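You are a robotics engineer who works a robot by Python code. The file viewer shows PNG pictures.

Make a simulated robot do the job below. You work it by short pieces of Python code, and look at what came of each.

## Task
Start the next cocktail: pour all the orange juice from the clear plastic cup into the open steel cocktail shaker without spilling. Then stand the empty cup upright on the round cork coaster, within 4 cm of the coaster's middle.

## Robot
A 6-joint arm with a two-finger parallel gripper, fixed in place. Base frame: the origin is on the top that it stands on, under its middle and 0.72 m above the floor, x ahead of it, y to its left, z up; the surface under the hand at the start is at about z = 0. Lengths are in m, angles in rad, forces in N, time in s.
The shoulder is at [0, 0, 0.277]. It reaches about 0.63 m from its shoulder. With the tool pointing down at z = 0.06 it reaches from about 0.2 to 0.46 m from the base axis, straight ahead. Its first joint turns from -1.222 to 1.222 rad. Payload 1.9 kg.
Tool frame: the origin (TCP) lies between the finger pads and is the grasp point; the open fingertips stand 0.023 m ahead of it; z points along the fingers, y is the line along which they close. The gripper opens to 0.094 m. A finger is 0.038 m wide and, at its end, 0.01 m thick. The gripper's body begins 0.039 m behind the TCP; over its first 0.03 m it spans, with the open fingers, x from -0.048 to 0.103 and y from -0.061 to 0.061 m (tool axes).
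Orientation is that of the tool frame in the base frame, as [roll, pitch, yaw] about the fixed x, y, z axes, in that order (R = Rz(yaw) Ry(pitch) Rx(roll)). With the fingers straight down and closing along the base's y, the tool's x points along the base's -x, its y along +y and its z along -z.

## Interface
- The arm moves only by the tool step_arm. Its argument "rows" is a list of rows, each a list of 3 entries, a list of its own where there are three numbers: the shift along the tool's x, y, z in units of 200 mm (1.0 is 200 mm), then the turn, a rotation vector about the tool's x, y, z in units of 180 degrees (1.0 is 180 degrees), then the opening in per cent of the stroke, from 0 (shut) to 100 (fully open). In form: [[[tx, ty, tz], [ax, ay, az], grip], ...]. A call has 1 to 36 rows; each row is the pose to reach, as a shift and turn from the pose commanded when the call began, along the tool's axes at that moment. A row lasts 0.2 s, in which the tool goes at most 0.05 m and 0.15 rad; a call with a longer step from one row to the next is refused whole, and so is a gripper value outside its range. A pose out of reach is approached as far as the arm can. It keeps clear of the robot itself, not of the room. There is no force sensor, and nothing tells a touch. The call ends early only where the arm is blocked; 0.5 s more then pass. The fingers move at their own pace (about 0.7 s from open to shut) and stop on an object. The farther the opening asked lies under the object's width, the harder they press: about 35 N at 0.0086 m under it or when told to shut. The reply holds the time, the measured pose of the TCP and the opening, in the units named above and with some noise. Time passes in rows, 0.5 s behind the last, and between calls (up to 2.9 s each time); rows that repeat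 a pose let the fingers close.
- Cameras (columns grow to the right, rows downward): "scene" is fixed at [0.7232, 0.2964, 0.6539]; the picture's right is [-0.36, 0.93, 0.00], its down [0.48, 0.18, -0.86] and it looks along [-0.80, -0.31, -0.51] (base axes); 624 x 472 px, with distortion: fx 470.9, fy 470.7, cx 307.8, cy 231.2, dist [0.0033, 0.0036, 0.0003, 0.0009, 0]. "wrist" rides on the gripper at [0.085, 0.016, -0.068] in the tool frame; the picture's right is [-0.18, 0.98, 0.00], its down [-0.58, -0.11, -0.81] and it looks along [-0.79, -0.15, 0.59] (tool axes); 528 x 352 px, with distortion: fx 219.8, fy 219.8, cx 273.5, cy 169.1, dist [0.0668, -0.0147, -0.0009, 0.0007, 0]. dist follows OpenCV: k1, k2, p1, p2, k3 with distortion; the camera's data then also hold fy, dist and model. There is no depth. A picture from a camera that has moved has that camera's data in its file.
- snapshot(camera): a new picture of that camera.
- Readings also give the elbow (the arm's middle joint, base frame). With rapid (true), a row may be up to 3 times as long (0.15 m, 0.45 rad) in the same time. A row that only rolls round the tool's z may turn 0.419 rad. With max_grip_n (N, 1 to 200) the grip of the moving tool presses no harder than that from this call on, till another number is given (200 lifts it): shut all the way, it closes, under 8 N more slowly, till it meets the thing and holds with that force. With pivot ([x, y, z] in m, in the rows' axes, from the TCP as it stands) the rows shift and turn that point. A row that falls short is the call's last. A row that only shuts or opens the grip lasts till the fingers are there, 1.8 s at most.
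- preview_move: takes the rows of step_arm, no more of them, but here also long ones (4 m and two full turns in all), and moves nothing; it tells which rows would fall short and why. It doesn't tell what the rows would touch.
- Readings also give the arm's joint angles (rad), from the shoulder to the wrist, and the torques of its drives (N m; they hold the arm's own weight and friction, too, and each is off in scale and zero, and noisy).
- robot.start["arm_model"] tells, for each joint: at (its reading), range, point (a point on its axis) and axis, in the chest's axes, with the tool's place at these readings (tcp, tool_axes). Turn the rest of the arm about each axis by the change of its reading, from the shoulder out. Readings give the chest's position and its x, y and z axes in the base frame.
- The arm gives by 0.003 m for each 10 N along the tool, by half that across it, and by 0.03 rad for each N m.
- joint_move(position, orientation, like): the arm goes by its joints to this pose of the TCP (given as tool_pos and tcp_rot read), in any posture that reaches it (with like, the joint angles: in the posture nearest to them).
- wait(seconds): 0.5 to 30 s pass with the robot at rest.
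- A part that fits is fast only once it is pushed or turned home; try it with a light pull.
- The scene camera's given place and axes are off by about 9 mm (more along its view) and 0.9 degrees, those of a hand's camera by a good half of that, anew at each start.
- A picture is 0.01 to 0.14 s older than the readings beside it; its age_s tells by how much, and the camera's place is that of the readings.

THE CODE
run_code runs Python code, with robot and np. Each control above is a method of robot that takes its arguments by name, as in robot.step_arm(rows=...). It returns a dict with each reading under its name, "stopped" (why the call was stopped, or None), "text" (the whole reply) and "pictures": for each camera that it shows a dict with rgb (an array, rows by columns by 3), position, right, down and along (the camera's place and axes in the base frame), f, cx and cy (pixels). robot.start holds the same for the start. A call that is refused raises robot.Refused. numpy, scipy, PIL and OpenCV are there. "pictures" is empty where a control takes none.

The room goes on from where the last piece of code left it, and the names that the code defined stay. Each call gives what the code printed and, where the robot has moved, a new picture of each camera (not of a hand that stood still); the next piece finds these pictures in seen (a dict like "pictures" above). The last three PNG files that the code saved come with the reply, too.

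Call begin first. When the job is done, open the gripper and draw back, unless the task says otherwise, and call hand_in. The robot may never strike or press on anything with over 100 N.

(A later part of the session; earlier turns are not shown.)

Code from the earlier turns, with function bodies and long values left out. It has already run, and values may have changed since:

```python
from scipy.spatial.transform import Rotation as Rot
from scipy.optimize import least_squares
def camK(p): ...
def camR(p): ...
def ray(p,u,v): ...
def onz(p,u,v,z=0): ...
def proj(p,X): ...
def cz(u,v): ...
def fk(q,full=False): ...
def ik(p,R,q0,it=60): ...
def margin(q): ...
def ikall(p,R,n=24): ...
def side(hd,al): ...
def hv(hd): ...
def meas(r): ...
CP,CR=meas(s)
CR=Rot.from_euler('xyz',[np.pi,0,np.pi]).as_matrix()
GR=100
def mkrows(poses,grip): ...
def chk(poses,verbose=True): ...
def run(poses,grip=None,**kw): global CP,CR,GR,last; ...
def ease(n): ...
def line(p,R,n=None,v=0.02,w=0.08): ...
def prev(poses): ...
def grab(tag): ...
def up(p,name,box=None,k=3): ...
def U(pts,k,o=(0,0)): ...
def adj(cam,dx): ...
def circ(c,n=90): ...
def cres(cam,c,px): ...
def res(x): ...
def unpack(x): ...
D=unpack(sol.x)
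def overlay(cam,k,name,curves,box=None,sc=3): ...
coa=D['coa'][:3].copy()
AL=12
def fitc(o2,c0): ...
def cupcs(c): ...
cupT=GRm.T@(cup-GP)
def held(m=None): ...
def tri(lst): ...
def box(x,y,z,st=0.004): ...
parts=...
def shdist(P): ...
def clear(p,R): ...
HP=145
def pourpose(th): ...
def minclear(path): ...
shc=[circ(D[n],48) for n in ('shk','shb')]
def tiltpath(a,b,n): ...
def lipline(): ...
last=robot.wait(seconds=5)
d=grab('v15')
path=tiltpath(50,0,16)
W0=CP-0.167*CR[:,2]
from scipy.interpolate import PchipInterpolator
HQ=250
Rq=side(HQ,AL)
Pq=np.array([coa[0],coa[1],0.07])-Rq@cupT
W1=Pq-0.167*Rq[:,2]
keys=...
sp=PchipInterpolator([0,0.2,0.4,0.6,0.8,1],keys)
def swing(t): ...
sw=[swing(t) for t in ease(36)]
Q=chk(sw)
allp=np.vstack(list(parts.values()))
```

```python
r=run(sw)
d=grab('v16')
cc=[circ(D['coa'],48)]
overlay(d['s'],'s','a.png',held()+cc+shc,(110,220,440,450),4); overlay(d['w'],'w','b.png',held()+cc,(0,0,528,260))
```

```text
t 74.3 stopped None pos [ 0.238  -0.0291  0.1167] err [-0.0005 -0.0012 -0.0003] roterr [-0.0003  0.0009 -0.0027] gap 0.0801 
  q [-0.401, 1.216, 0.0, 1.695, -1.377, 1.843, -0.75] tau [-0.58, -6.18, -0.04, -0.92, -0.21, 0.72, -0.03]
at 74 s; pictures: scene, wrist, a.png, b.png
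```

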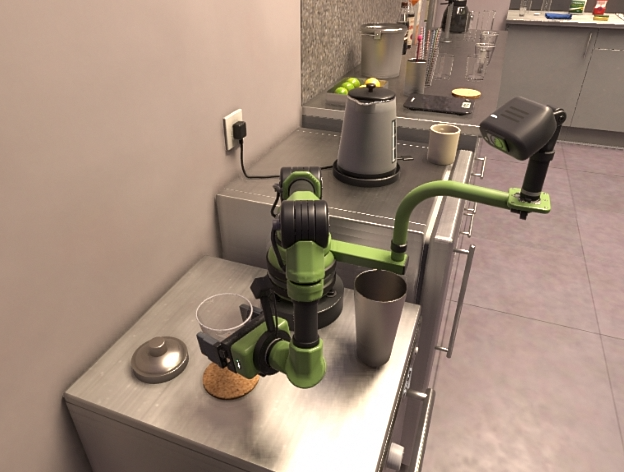

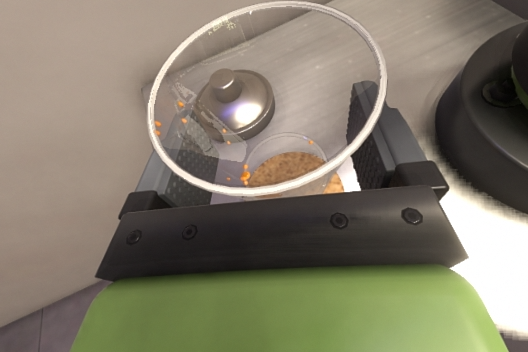

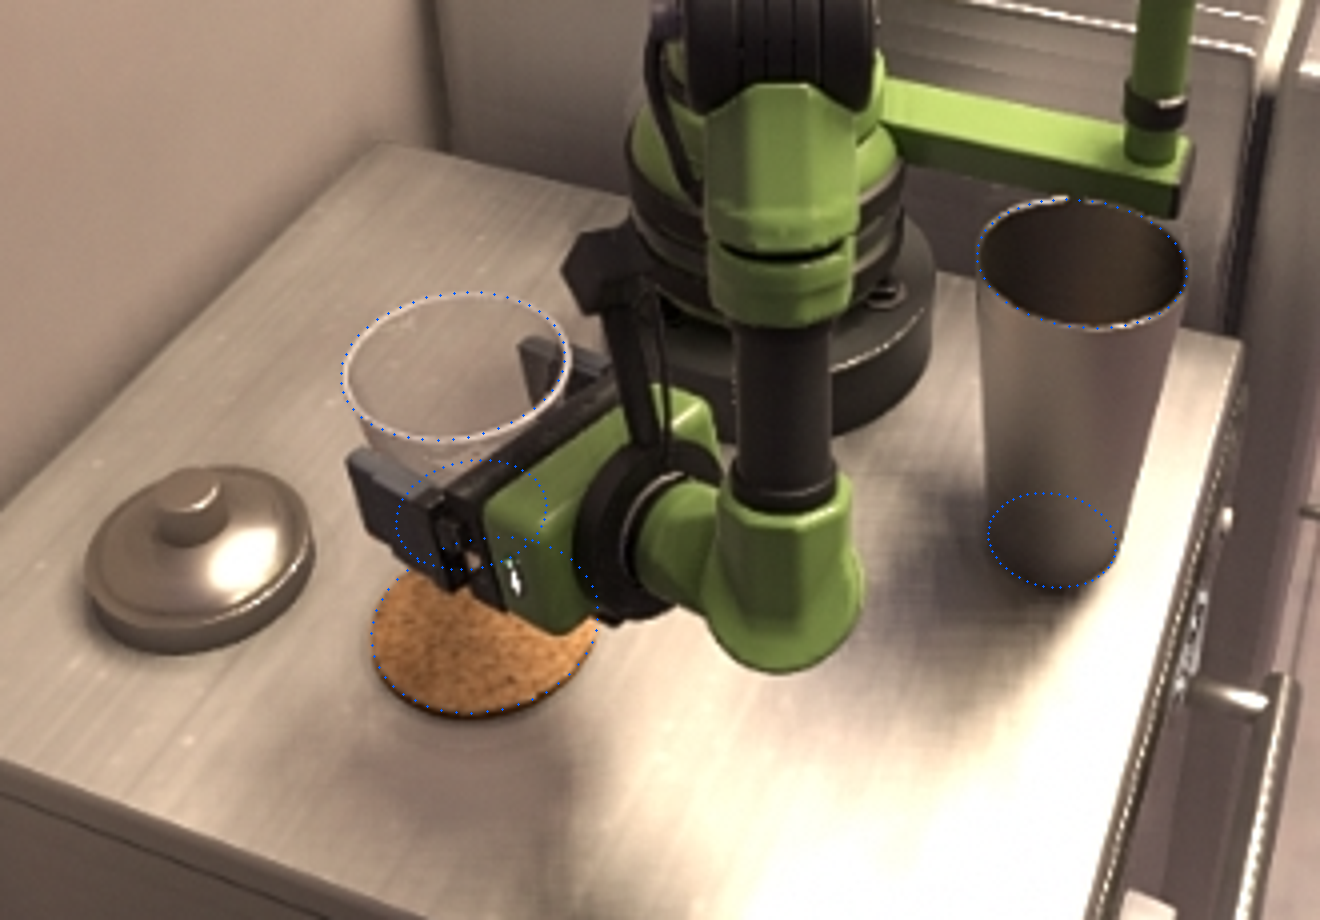

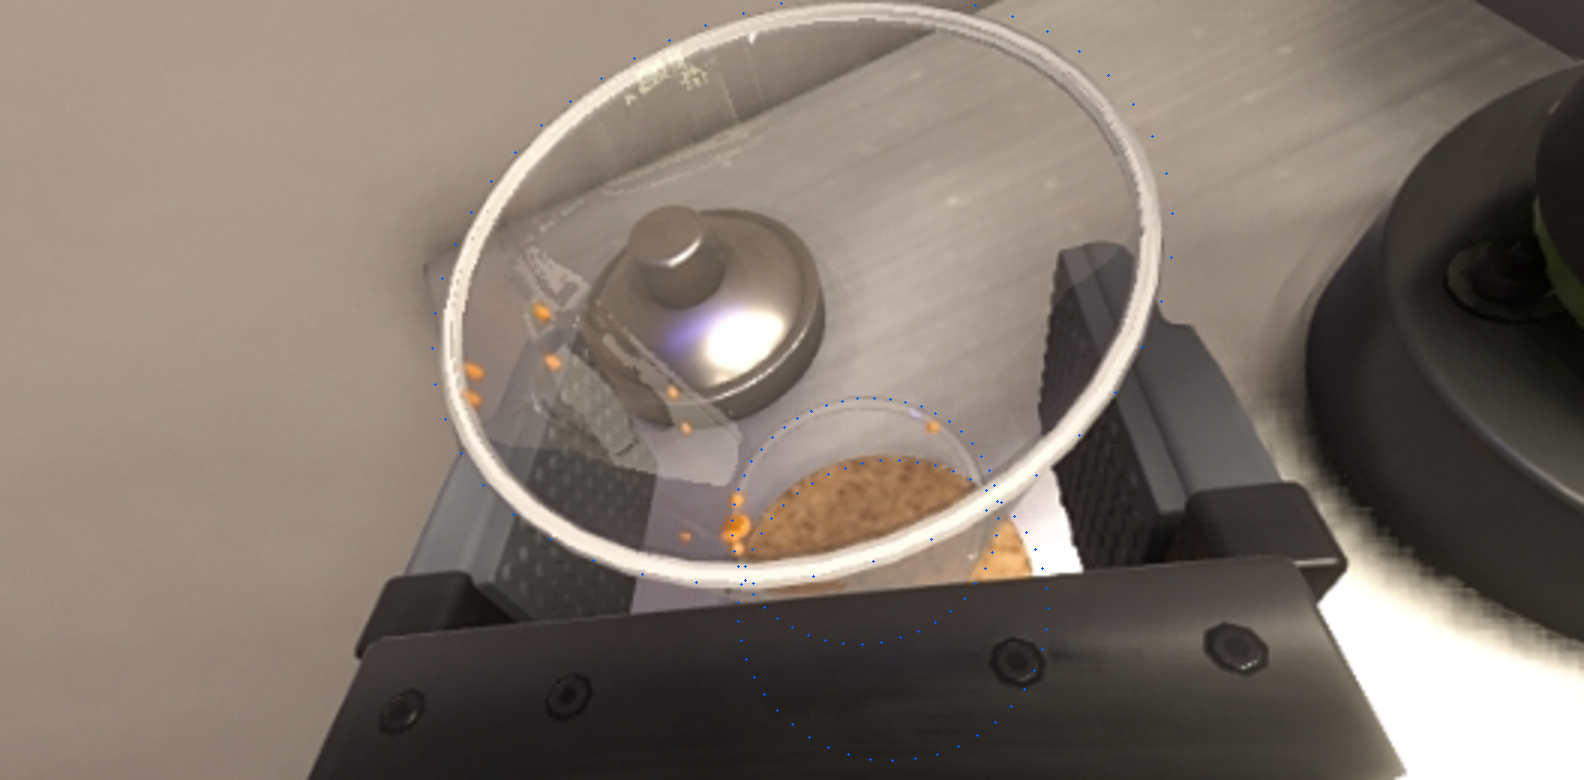

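```python
def at(z): return np.array([coa[0],coa[1],z])-Rq@cupT
r=run(line(at(0.012),Rq,n=10))
d=grab('v17')
r=run(line(at(0.004),Rq,n=6))
d2=grab('v18')
up(d['w'],'a.png',(100,0,430,220),4); up(d2['w'],'b.png',(100,0,430,220),4)
overlay(d2['s'],'s','c.png',held()+cc,(170,300,320,420),8)
```

```text
t 76.6 stopped None pos [ 0.2388 -0.029   0.0596] err [ 0.0003 -0.0011  0.0006] roterr [-0.0003  0.0009 -0.0027] gap 0.0801 
  q [-0.4, 1.433, 0.0, 1.52, -1.361, 1.805, -0.703] tau [-0.15, -6.3, -0.04, -0.71, -0.15, 0.67, -0.03]
t 78.9 stopped None pos [ 0.2391 -0.0277  0.051 ] err [ 0.0006  0.0002 -0.    ] roterr [-0.0045  0.0013 -0.0046] gap 0.0787 
  q [-0.401, 1.466, 0.0, 1.487, -1.365, 1.808, -0.705] tau [-0.33, -6.68, -0.08, -0.7, -0.11, 0.48, -0.02]
at 79 s; pictures: scene, wrist, a.png, b.png, c.png
```

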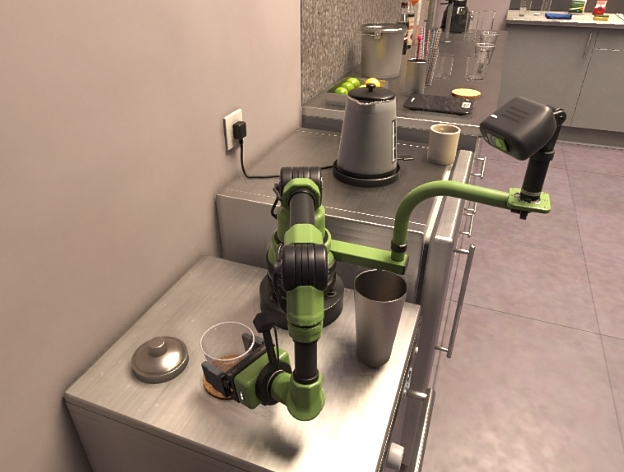

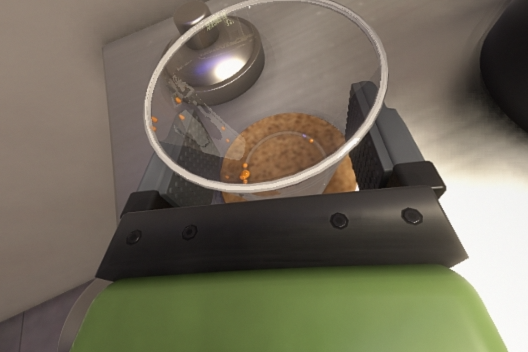

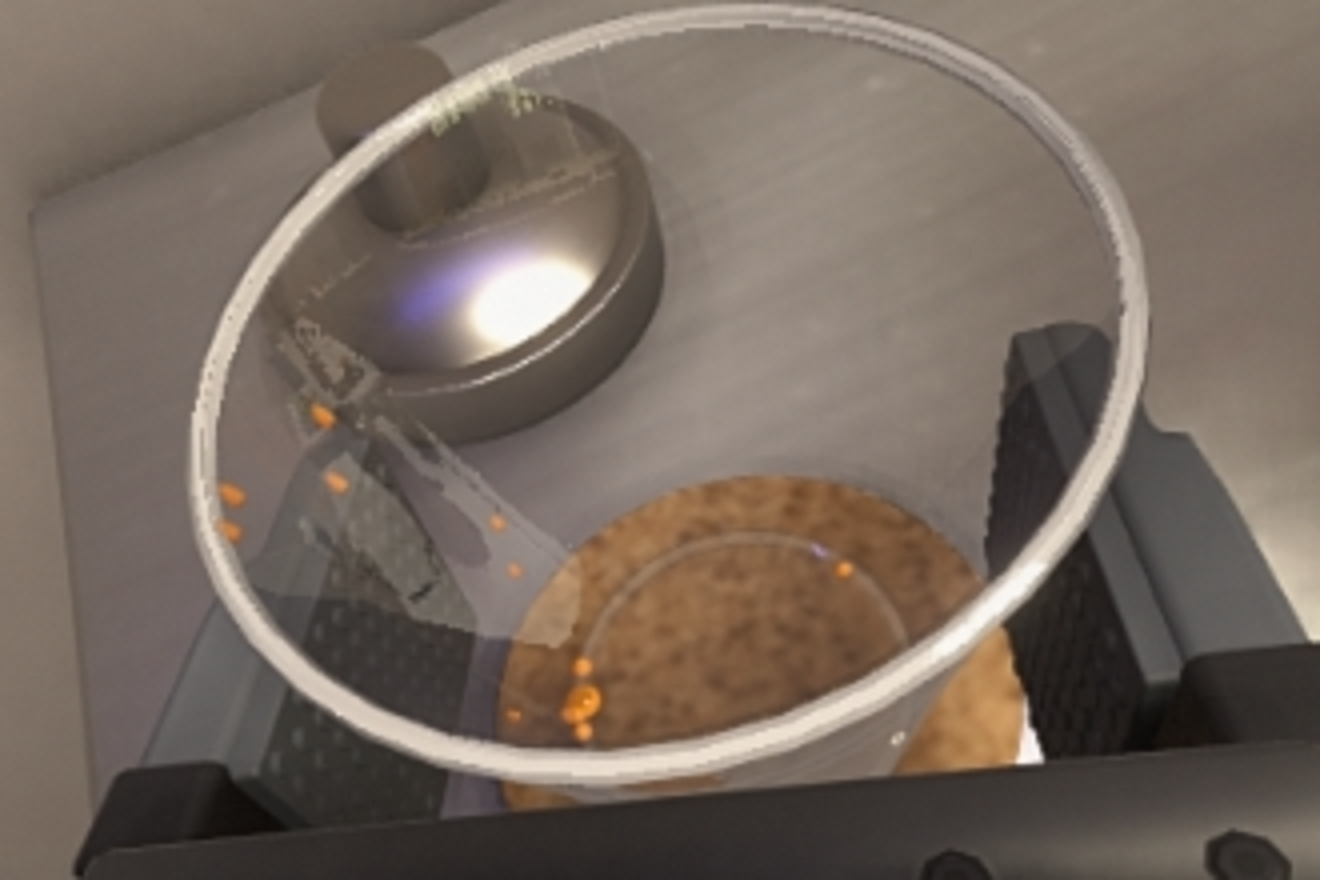

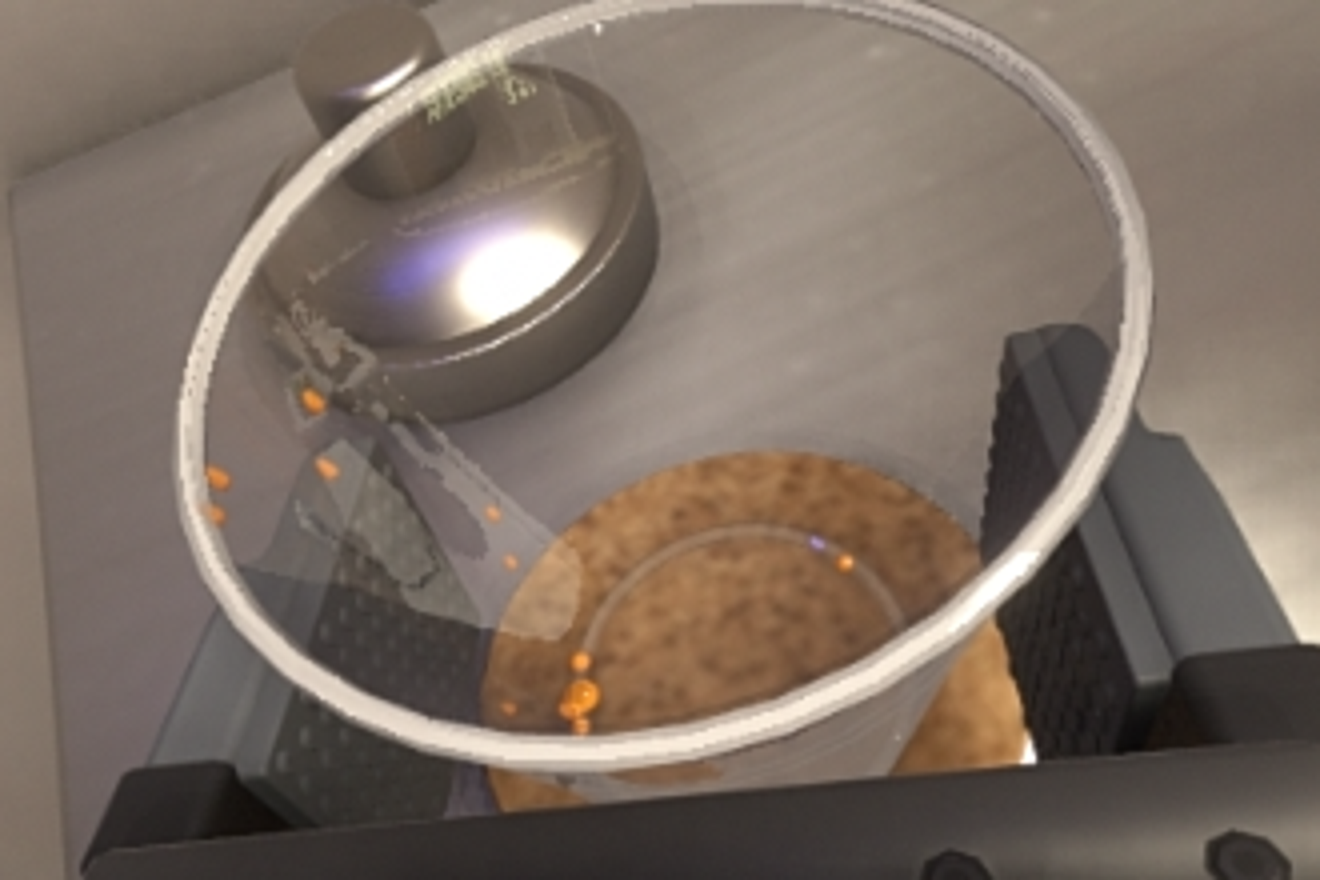

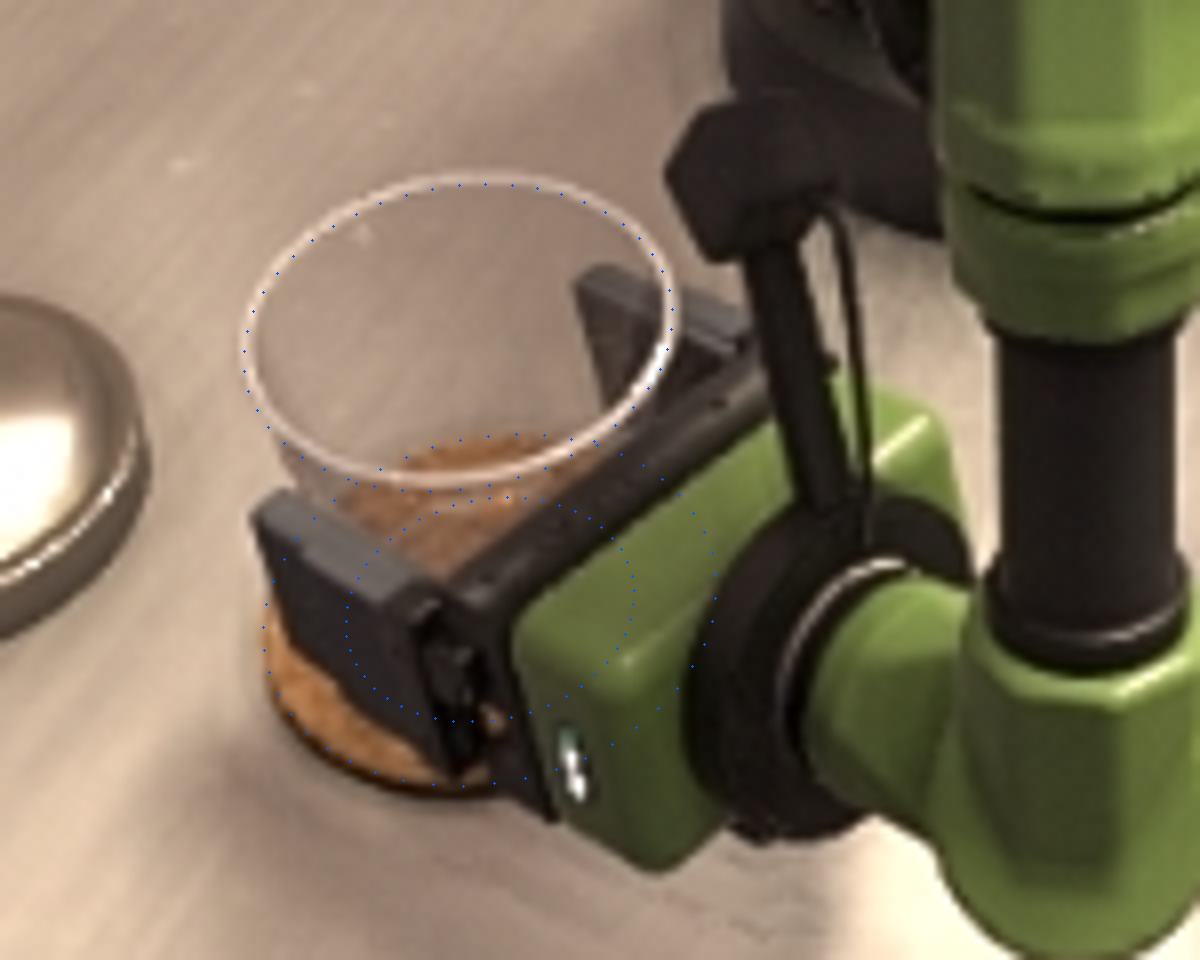

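```python
r=run([(CP,CR)]*6,grip=[86,90,95,100,100,100])
d=grab('v19')
up(d['w'],'b.png',(100,0,430,220),4)
```

```text
t 80.7 stopped None pos [ 0.2391 -0.0277  0.0509] err [ 0.0006  0.0002 -0.0001] roterr [-0.0026  0.0006 -0.0046] gap 0.0938 
  q [-0.401, 1.466, 0.0, 1.487, -1.363, 1.808, -0.703] tau [-0.22, -6.7, -0.07, -0.69, -0.16, 0.65, 0.02]
at 81 s; pictures: scene, wrist, b.png
```

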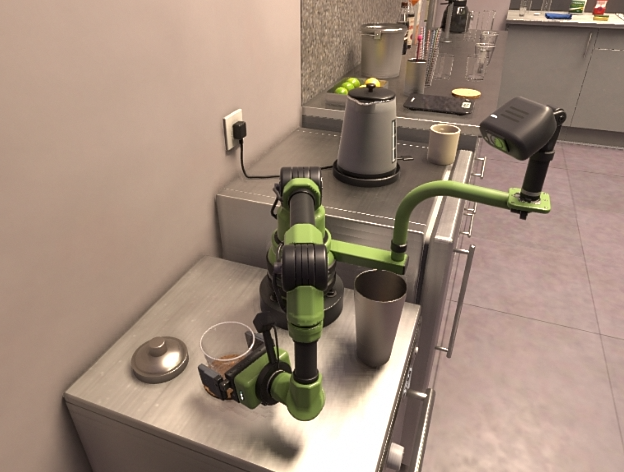

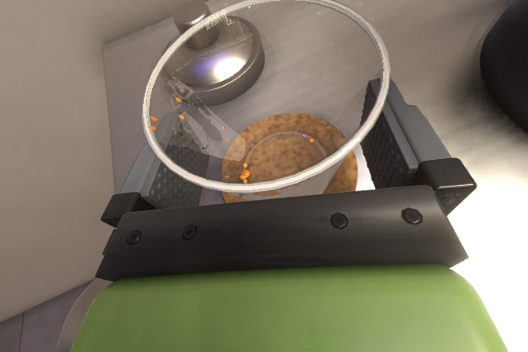

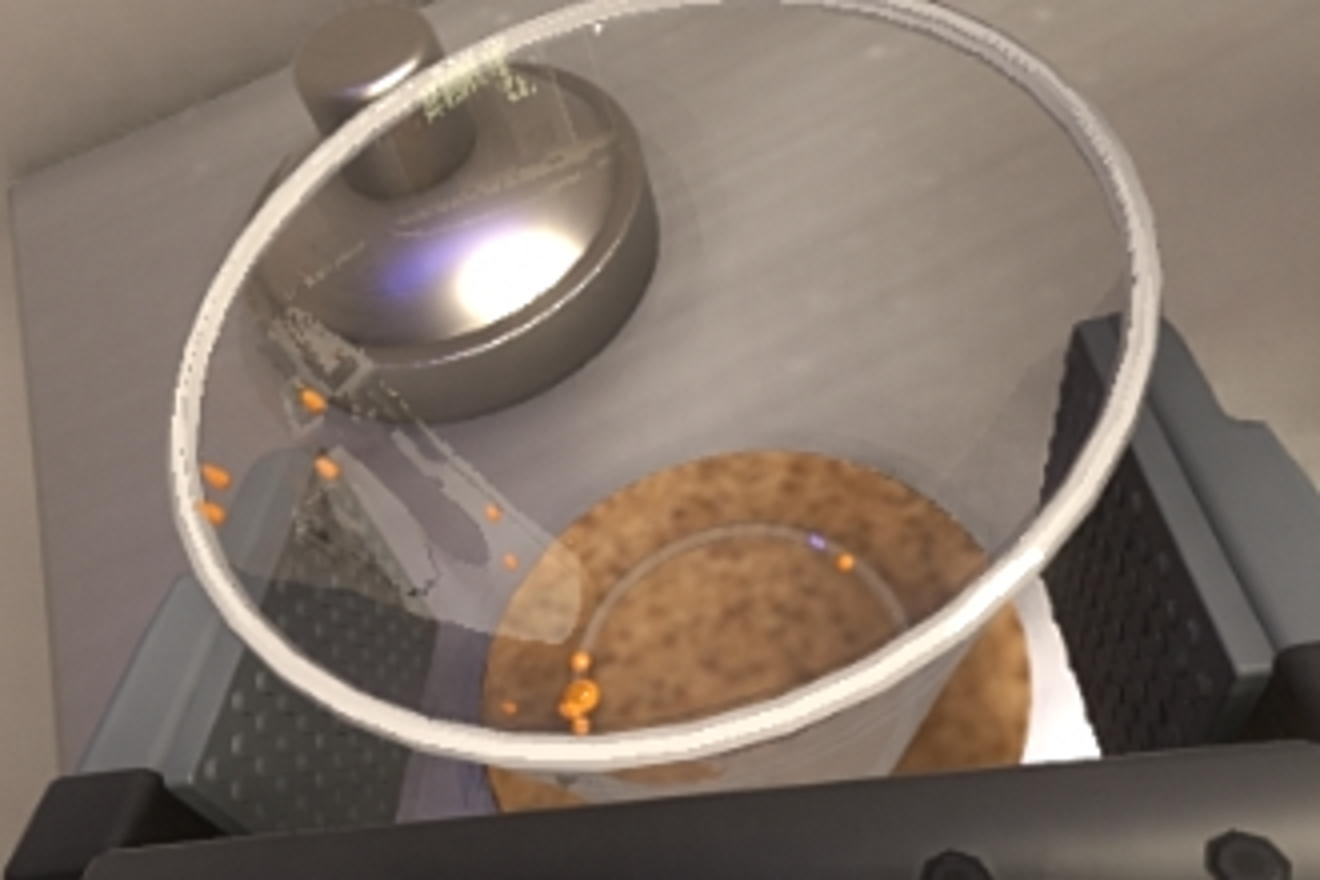

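```python
path=line(CP-0.06*hv(HQ)+[0,0,0.006],CR,n=10); chk(path); print(minclear(path)); prev(path)
r=run(path)
d=grab('v20')
path=line(CP+[0.0,0.01,0.17],side(HQ,22),n=14); Q=chk(path); print(minclear(path)); prev(path)
if Q is not None and min(margin(q) for q in Q)>0.1: r=run(path)
d2=grab('v21')
up(d['w'],'a.png',(100,0,430,220),4); up(d2['s'],'b.png',(110,220,440,472),4)
```

```text
rows 10 margin 0.54 max dq 0.05 end q [-0.5241  1.5178  0.      1.2019 -1.3923  2.0828 -0.9753]
{'fin': 0.216, 'body': 0.108, 'cam': 0.124, 'cup': 0.147}
every row is in reach
t 83.1 stopped None pos [0.2589 0.0282 0.0554] err [-0.0001 -0.0003 -0.0016] roterr [-0.0032  0.0018 -0.0047] gap 0.0938 
  q [-0.522, 1.525, 0.0, 1.189, -1.4, 2.096, -0.986] tau [-0.65, -6.94, -0.01, -1.33, -0.36, 0.57, -0.04]
rows 14 margin 0.55 max dq 0.07 end q [-0.533   0.8605  0.      1.567  -1.4142  2.1909 -1.2085]
{'fin': 0.205, 'body': 0.101, 'cam': 0.123, 'cup': 0.14}
every row is in reach
t 86.2 stopped None pos [0.2592 0.039  0.2262] err [ 0.0002  0.0005 -0.0008] roterr [-0.0004  0.0024 -0.0003] gap 0.0938 
  q [-0.532, 0.862, 0.0, 1.566, -1.415, 2.194, -1.211] tau [-0.54, -7.37, 0.08, -1.69, -0.48, 0.38, -0.04]
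at 86 s; pictures: scene, wrist, a.png, b.png
```

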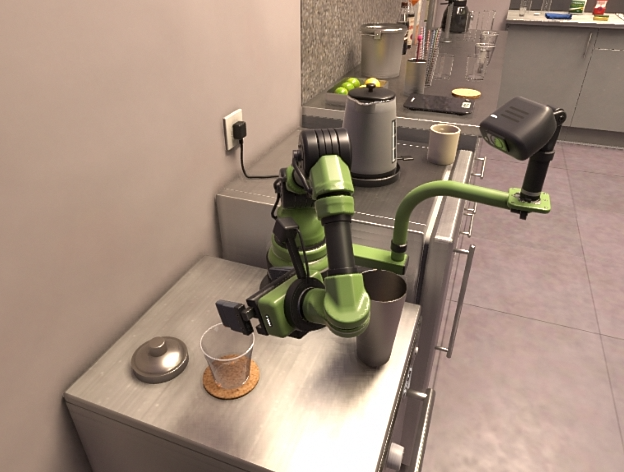

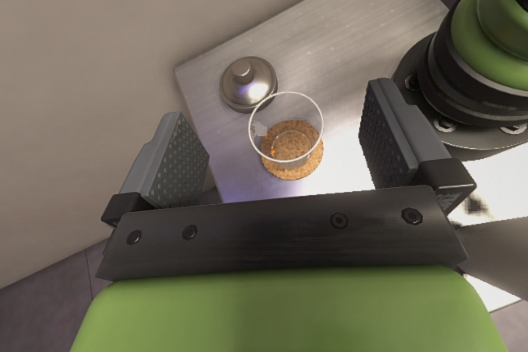

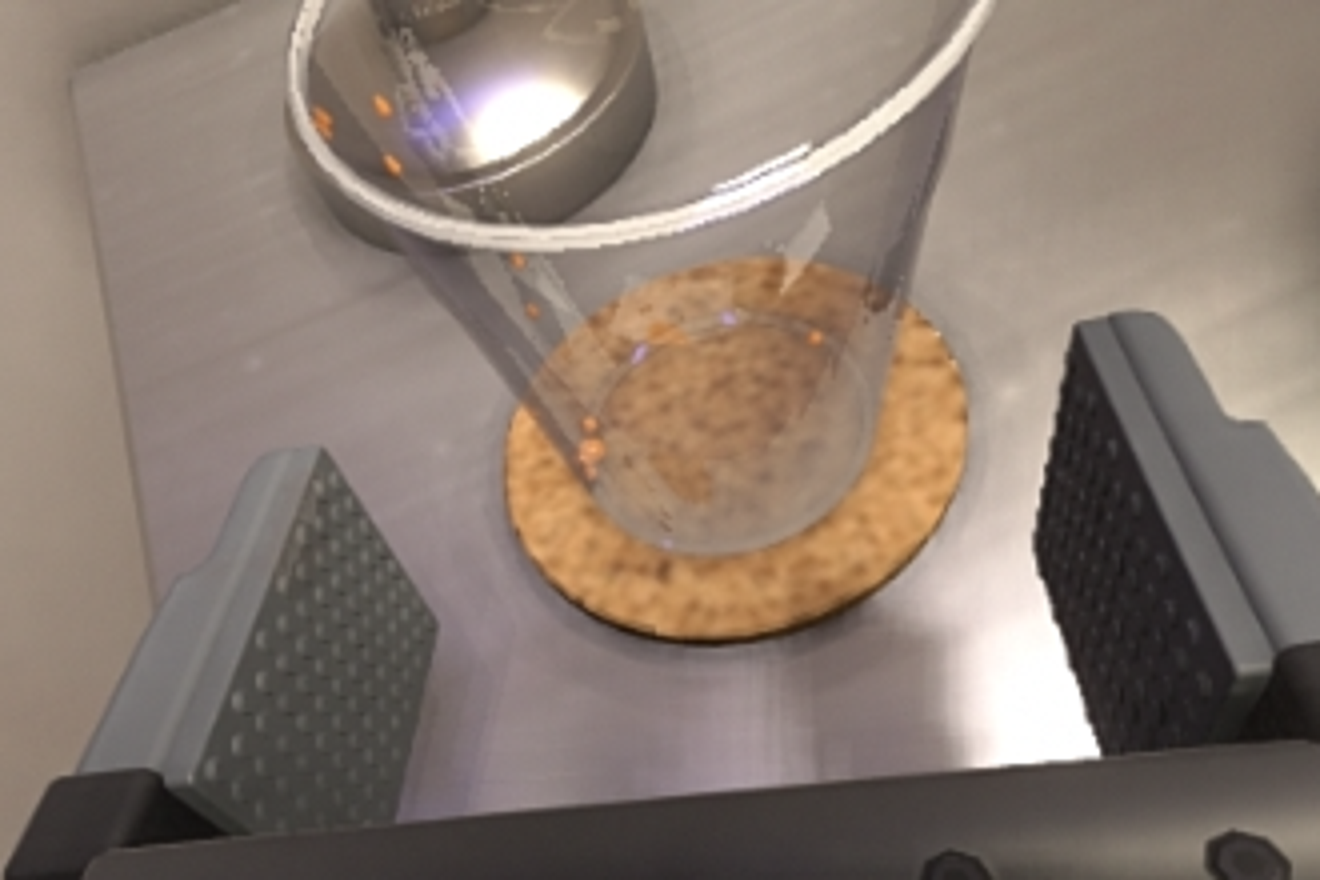

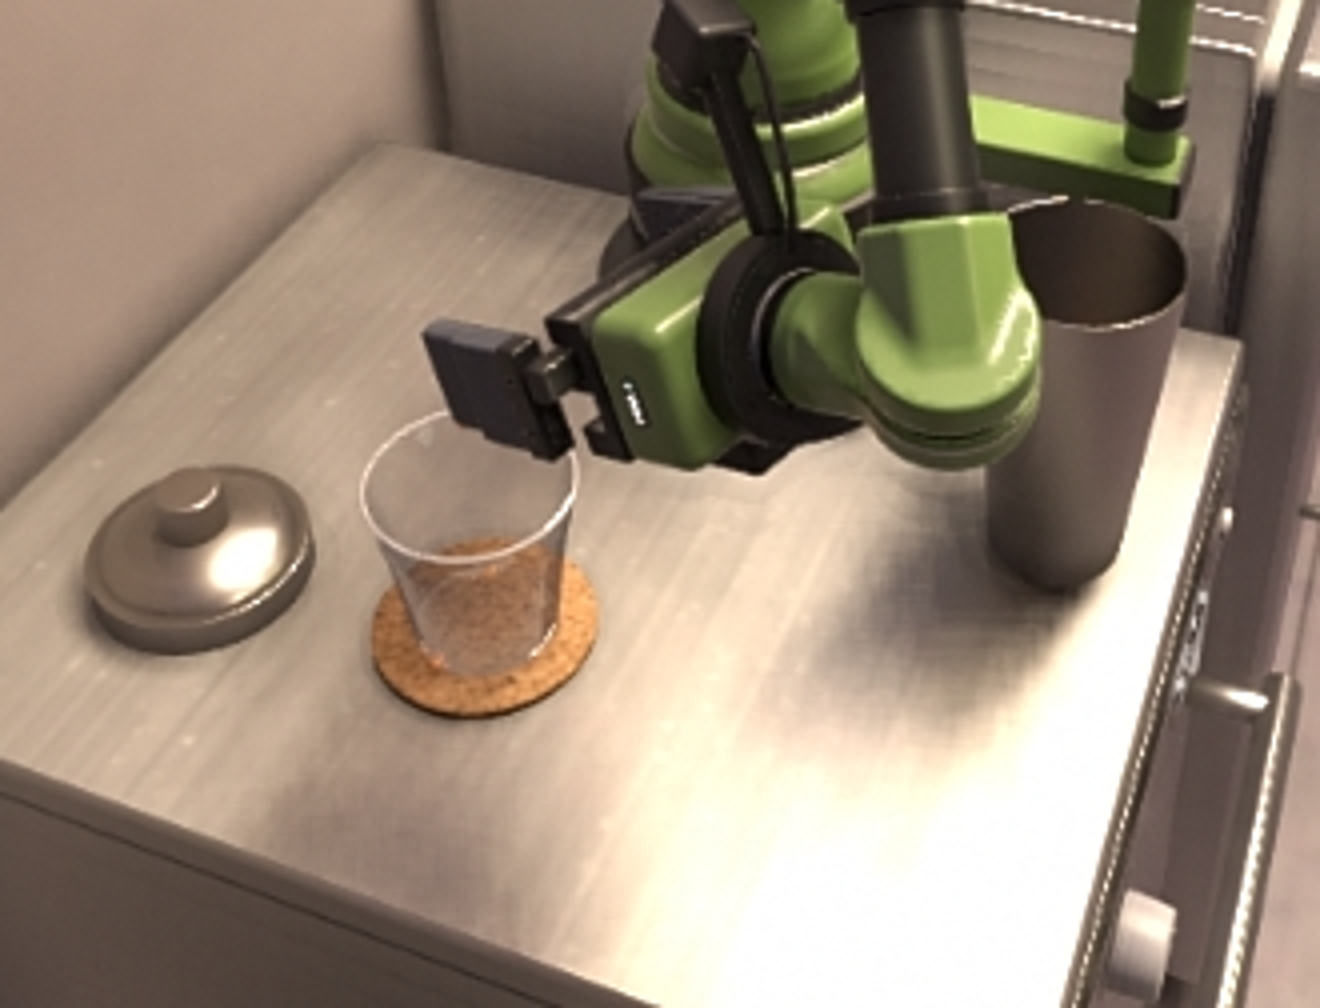

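```python
o=[(d['w'],'w',U([(700,556),(600,510),(800,530),(868,440),(740,316),(640,350),(830,345)],4,(100,0)))]
oc=[(d['w'],'w',U([(720,638),(560,565),(507,470),(880,575),(968,410),(770,258),(930,325)],4,(100,0)))]
for nm,oo,r0 in (('cup',o,0.031),('coaster',oc,0.05)):
    so=least_squares(lambda c: cres(adj(oo[0][0],D['w']),np.r_[c[:2],0.006,c[2]],oo[0][2]),[0.234,-0.04,r0],x_scale=.01); print(nm,so.x)
path=line([0.24,0.04,0.31],side(190,45),v=0.025,w=0.1); Q=chk(path); prev(path)
if Q is not None and min(margin(q) for q in Q)>0.1:
    run(path)
    path=line([0.17,0.16,0.31],side(140,25),v=0.025,w=0.1); Q=chk(path); prev(path); print(minclear(path))
    if Q is not None and min(margin(q) for q in Q)>0.1: run(path)
d3=grab('v22'); up(d3['w'],'a.png',(60,0,460,230),4)
```

```text
cup [ 0.2367 -0.0428  0.0308]
coaster [ 0.2349 -0.0419  0.0478]
rows 18 margin 0.22 max dq 0.05 end q [-0.1682  0.5905  0.      1.3449 -1.105   2.6432 -1.1066]
would fall short: row 11, 12, 13, 14, 15, 16, 17, 18 (row 11: the arm would meet the robot's body; short by 0.008 m and 0.105 rad; no clear posture reaches the last pose from here; it does with the tool turned by [0.157, -0.157, -0.14] rad about the base axes)
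t 88.6 stopped None pos [0.2489 0.039  0.2755] err [ 0.0089 -0.001  -0.0345] roterr [-0.1168  0.1354  0.4414] gap 0.0938 
  q [-0.33, 0.728, 0.0, 1.375, -1.314, 2.553, -1.264] tau [-0.25, -7.16, -0.02, -2.34, -0.24, 0.28, 0.06]
rows 15 margin 0.20 max dq 0.21 end q [-0.2158  0.426   0.      1.8996  0.1032  2.0771 -0.0846]
would fall short: row 2, 3, 4, 5, 6, 7, 8, 9, 10, 11, 12, 13, 14, 15 (row 2: the arm would meet the robot's body; short by 0.005 m and 0.035 rad; another posture of the arm reaches the last pose)
{'fin': 0.12, 'body': 0.146, 'cam': 0.209, 'cup': 0.09}
t 89.1 stopped None pos [0.2488 0.0391 0.2757] err [ 0.0788 -0.1209 -0.0343] roterr [-0.0674 -0.1902  1.3126] gap 0.0938 
  q [-0.328, 0.728, 0.0, 1.374, -1.316, 2.559, -1.264] tau [0.07, -6.04, -0.03, -2.55, -0.31, 0.25, -0.03]
at 89 s; pictures: scene, wrist, a.png
```

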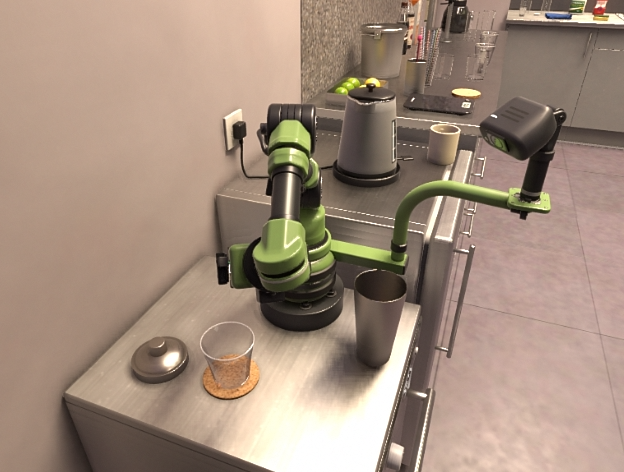

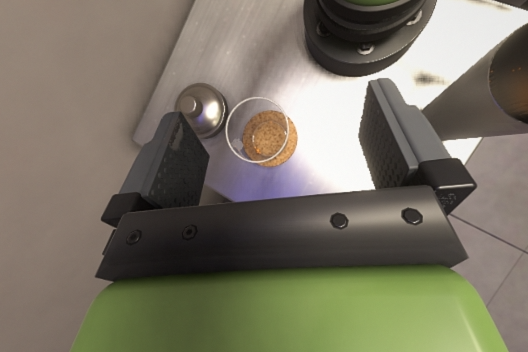

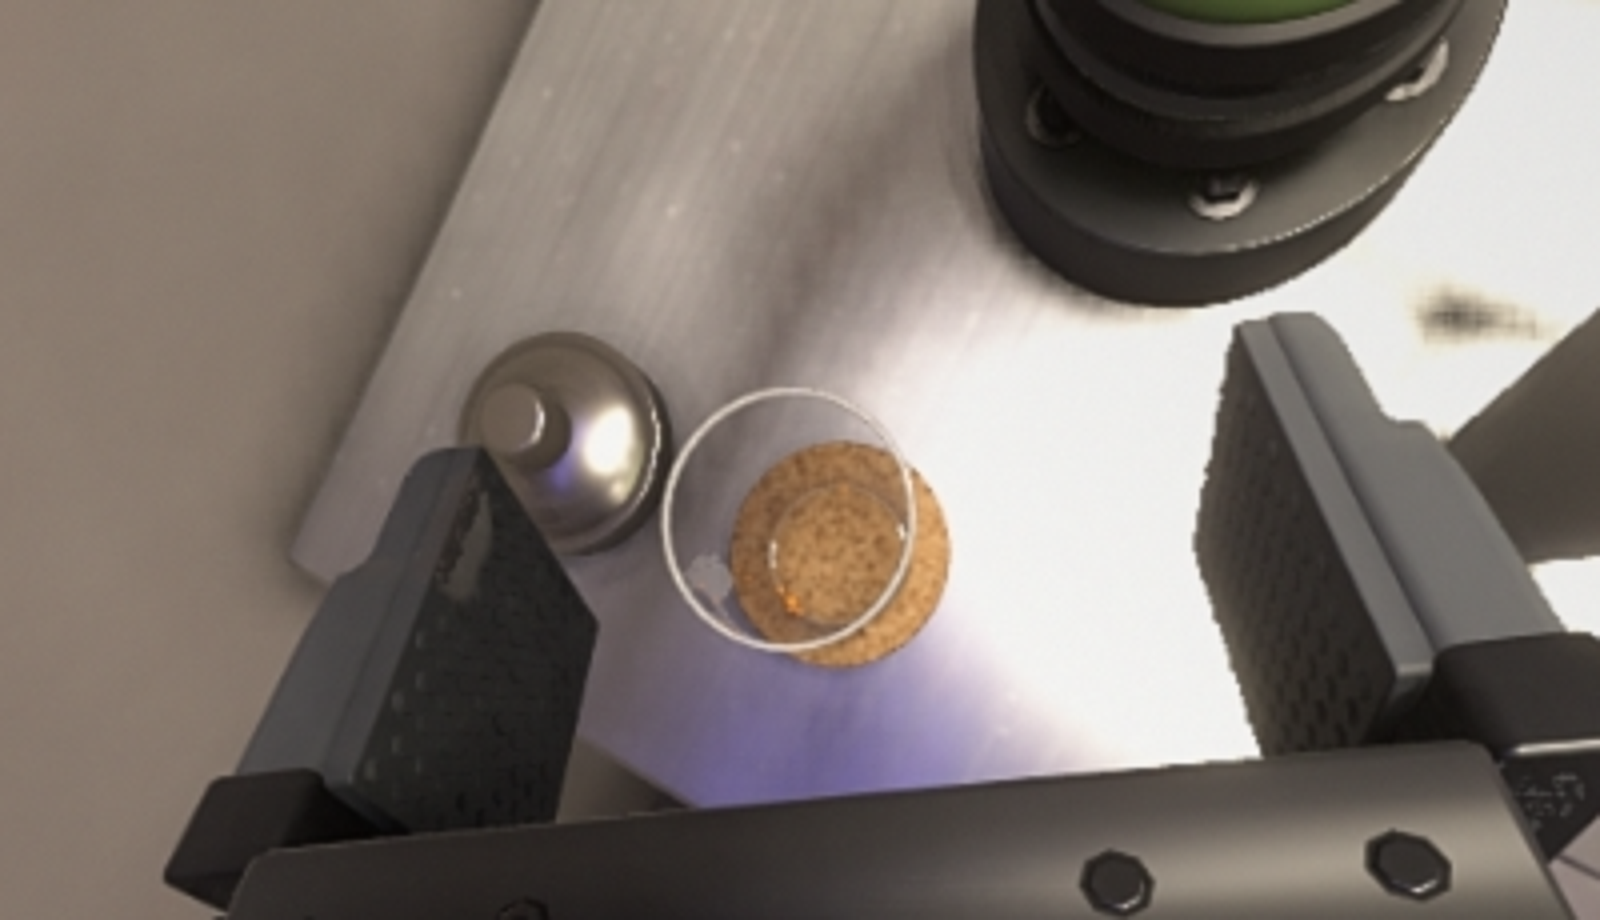

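```python
print(last['text'])
CP,CR=meas(last)
path=line([0.258,0.04,0.24],side(245,25),v=0.02,w=0.08); Q=chk(path)
pv=robot.preview_move(rows=mkrows(path,GR))['text']; print(pv)
if 'every row is in reach' in pv: run(path)
last=robot.wait(seconds=2)
d4=grab('v23'); up(d4['s'],'a.png',(110,220,440,472),4); up(d3['w'],'b.png',(380,0,528,180),6)
```

```text
time: 89.1
tool_pos: [0.2488, 0.0391, 0.2757]
tcp_rot: [-3.046, -0.953, -2.606]
finger_gap: 0.0938
joint angles: [-0.328, 0.728, 0.0, 1.374, -1.316, 2.559, -1.264]
joint torques: [0.07, -6.04, -0.03, -2.55, -0.31, 0.25, -0.03]
elbow: [0.1813, 0.0611, 0.4541]
out of reach, approached as far as the arm can: row 2 (row 2: the arm would meet the robot's body; short by 0.005 m and 0.035 rad)
joints allow a turn about the tool's z of: [0.0, -1.745]
chest position: [0.0017, 0.0003, 0.2761]
chest axes: [[1.0, 0.0, 0.0], [0.0, 1.0, 0.0], [0.0, 0.0, 1.0]]
rows 11 margin 0.30 max dq 0.05 end q [-0.5031  0.8234  0.      1.5193 -1.3995  2.2647 -1.2671]
every row is in reach
t 91.9 stopped None pos [0.2556 0.0396 0.2398] err [-0.0024 -0.0004 -0.0002] roterr [ 0.0041  0.003  -0.0035] gap 0.0938 
  q [-0.504, 0.819, 0.0, 1.531, -1.389, 2.257, -1.26] tau [-0.56, -7.3, -0.05, -2.2, -0.48, 0.35, -0.02]
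at 94 s; pictures: scene, wrist, a.png, b.png
```

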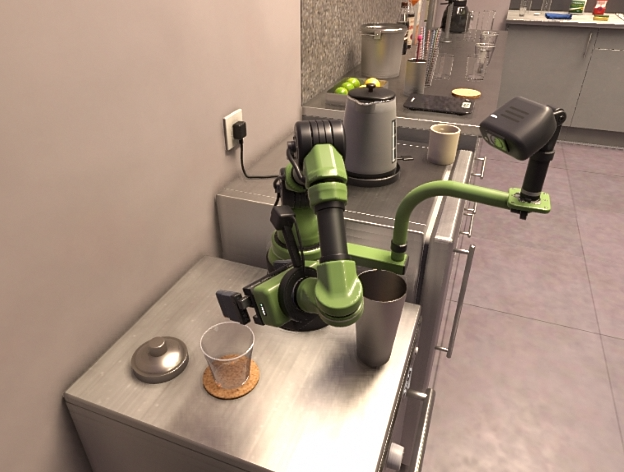

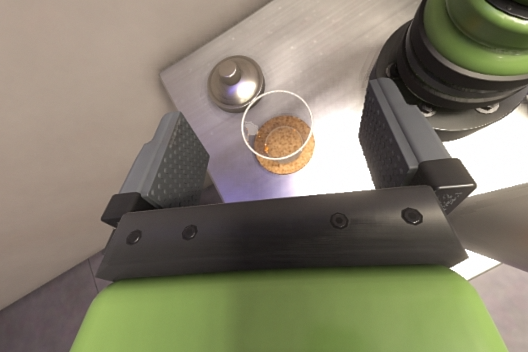

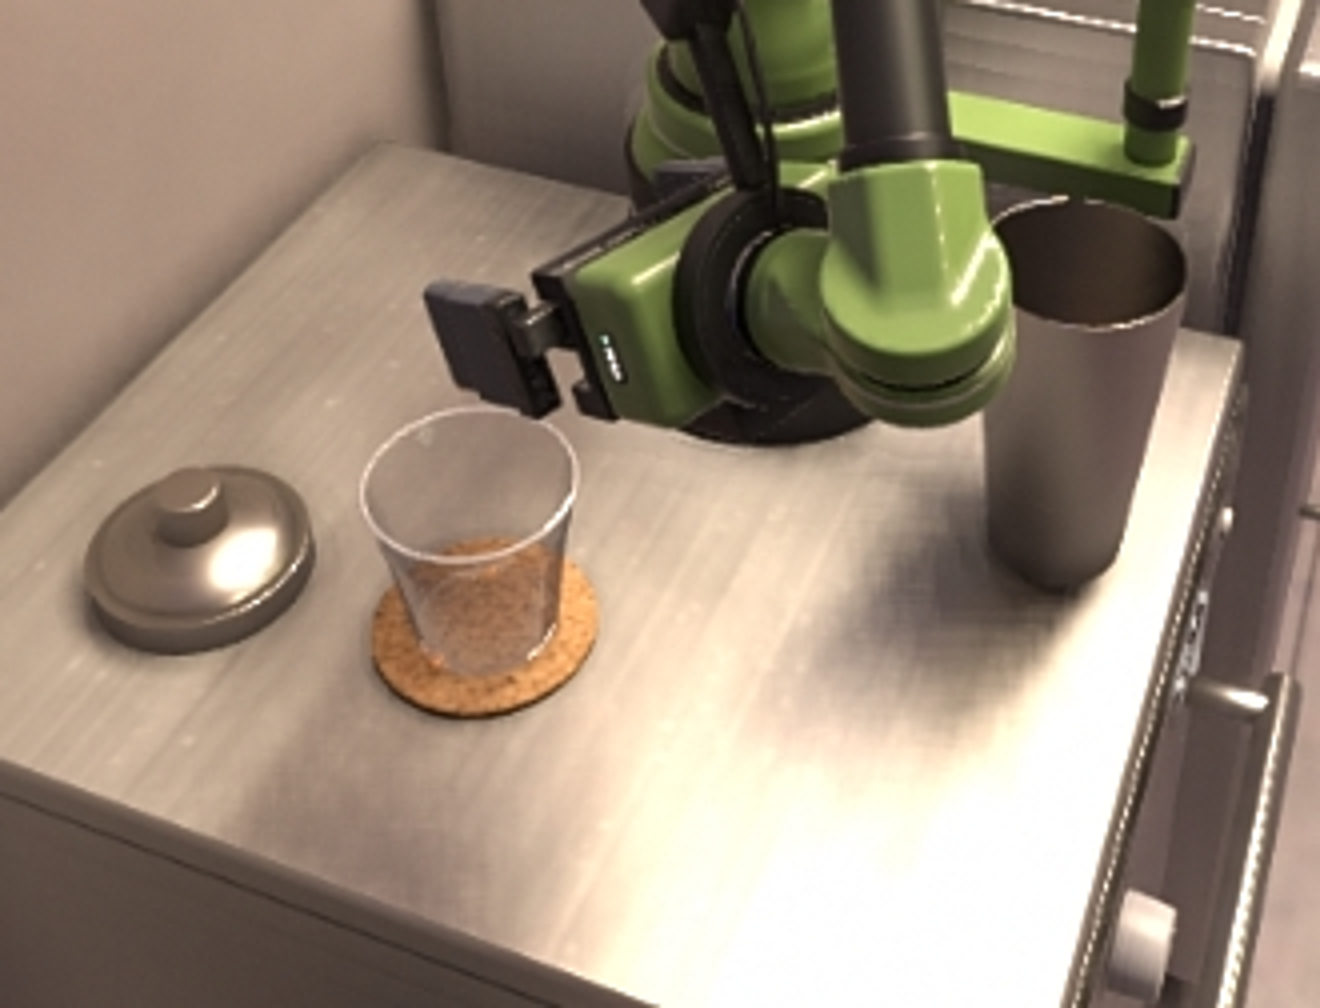

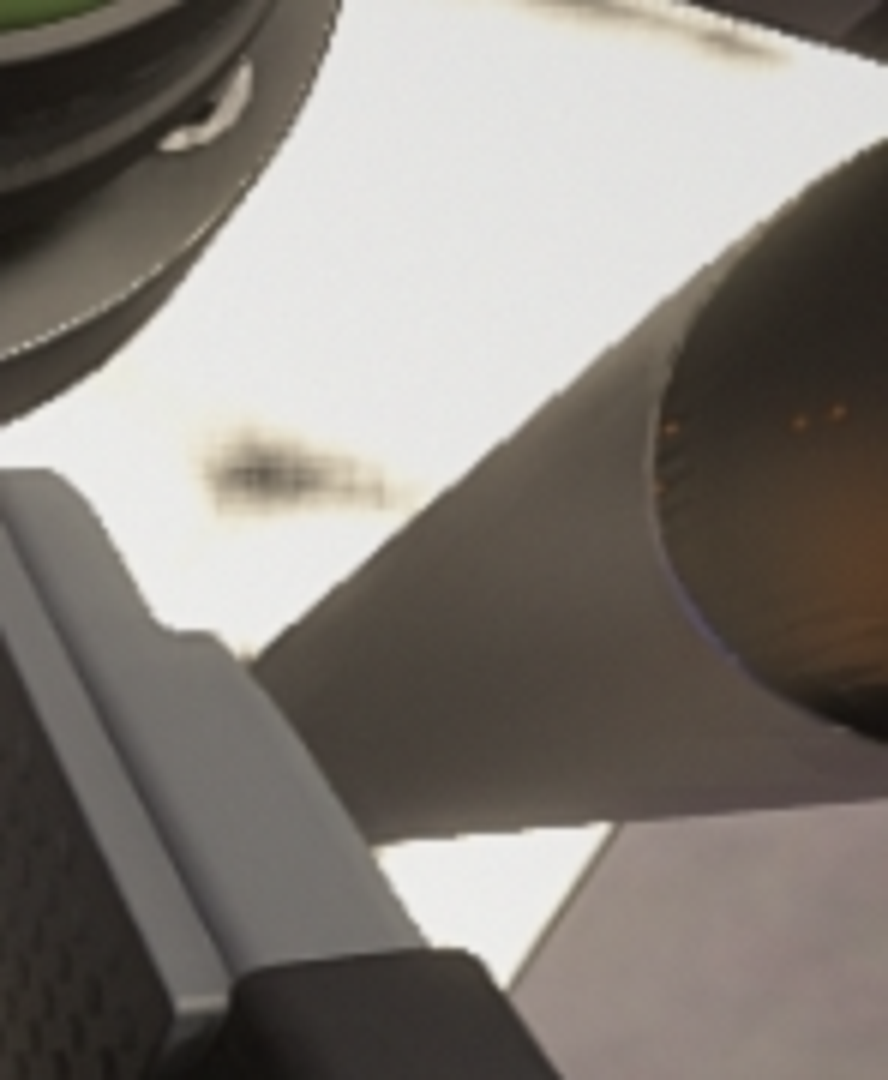

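Request:
hand_in()

```text
Handed in.
```

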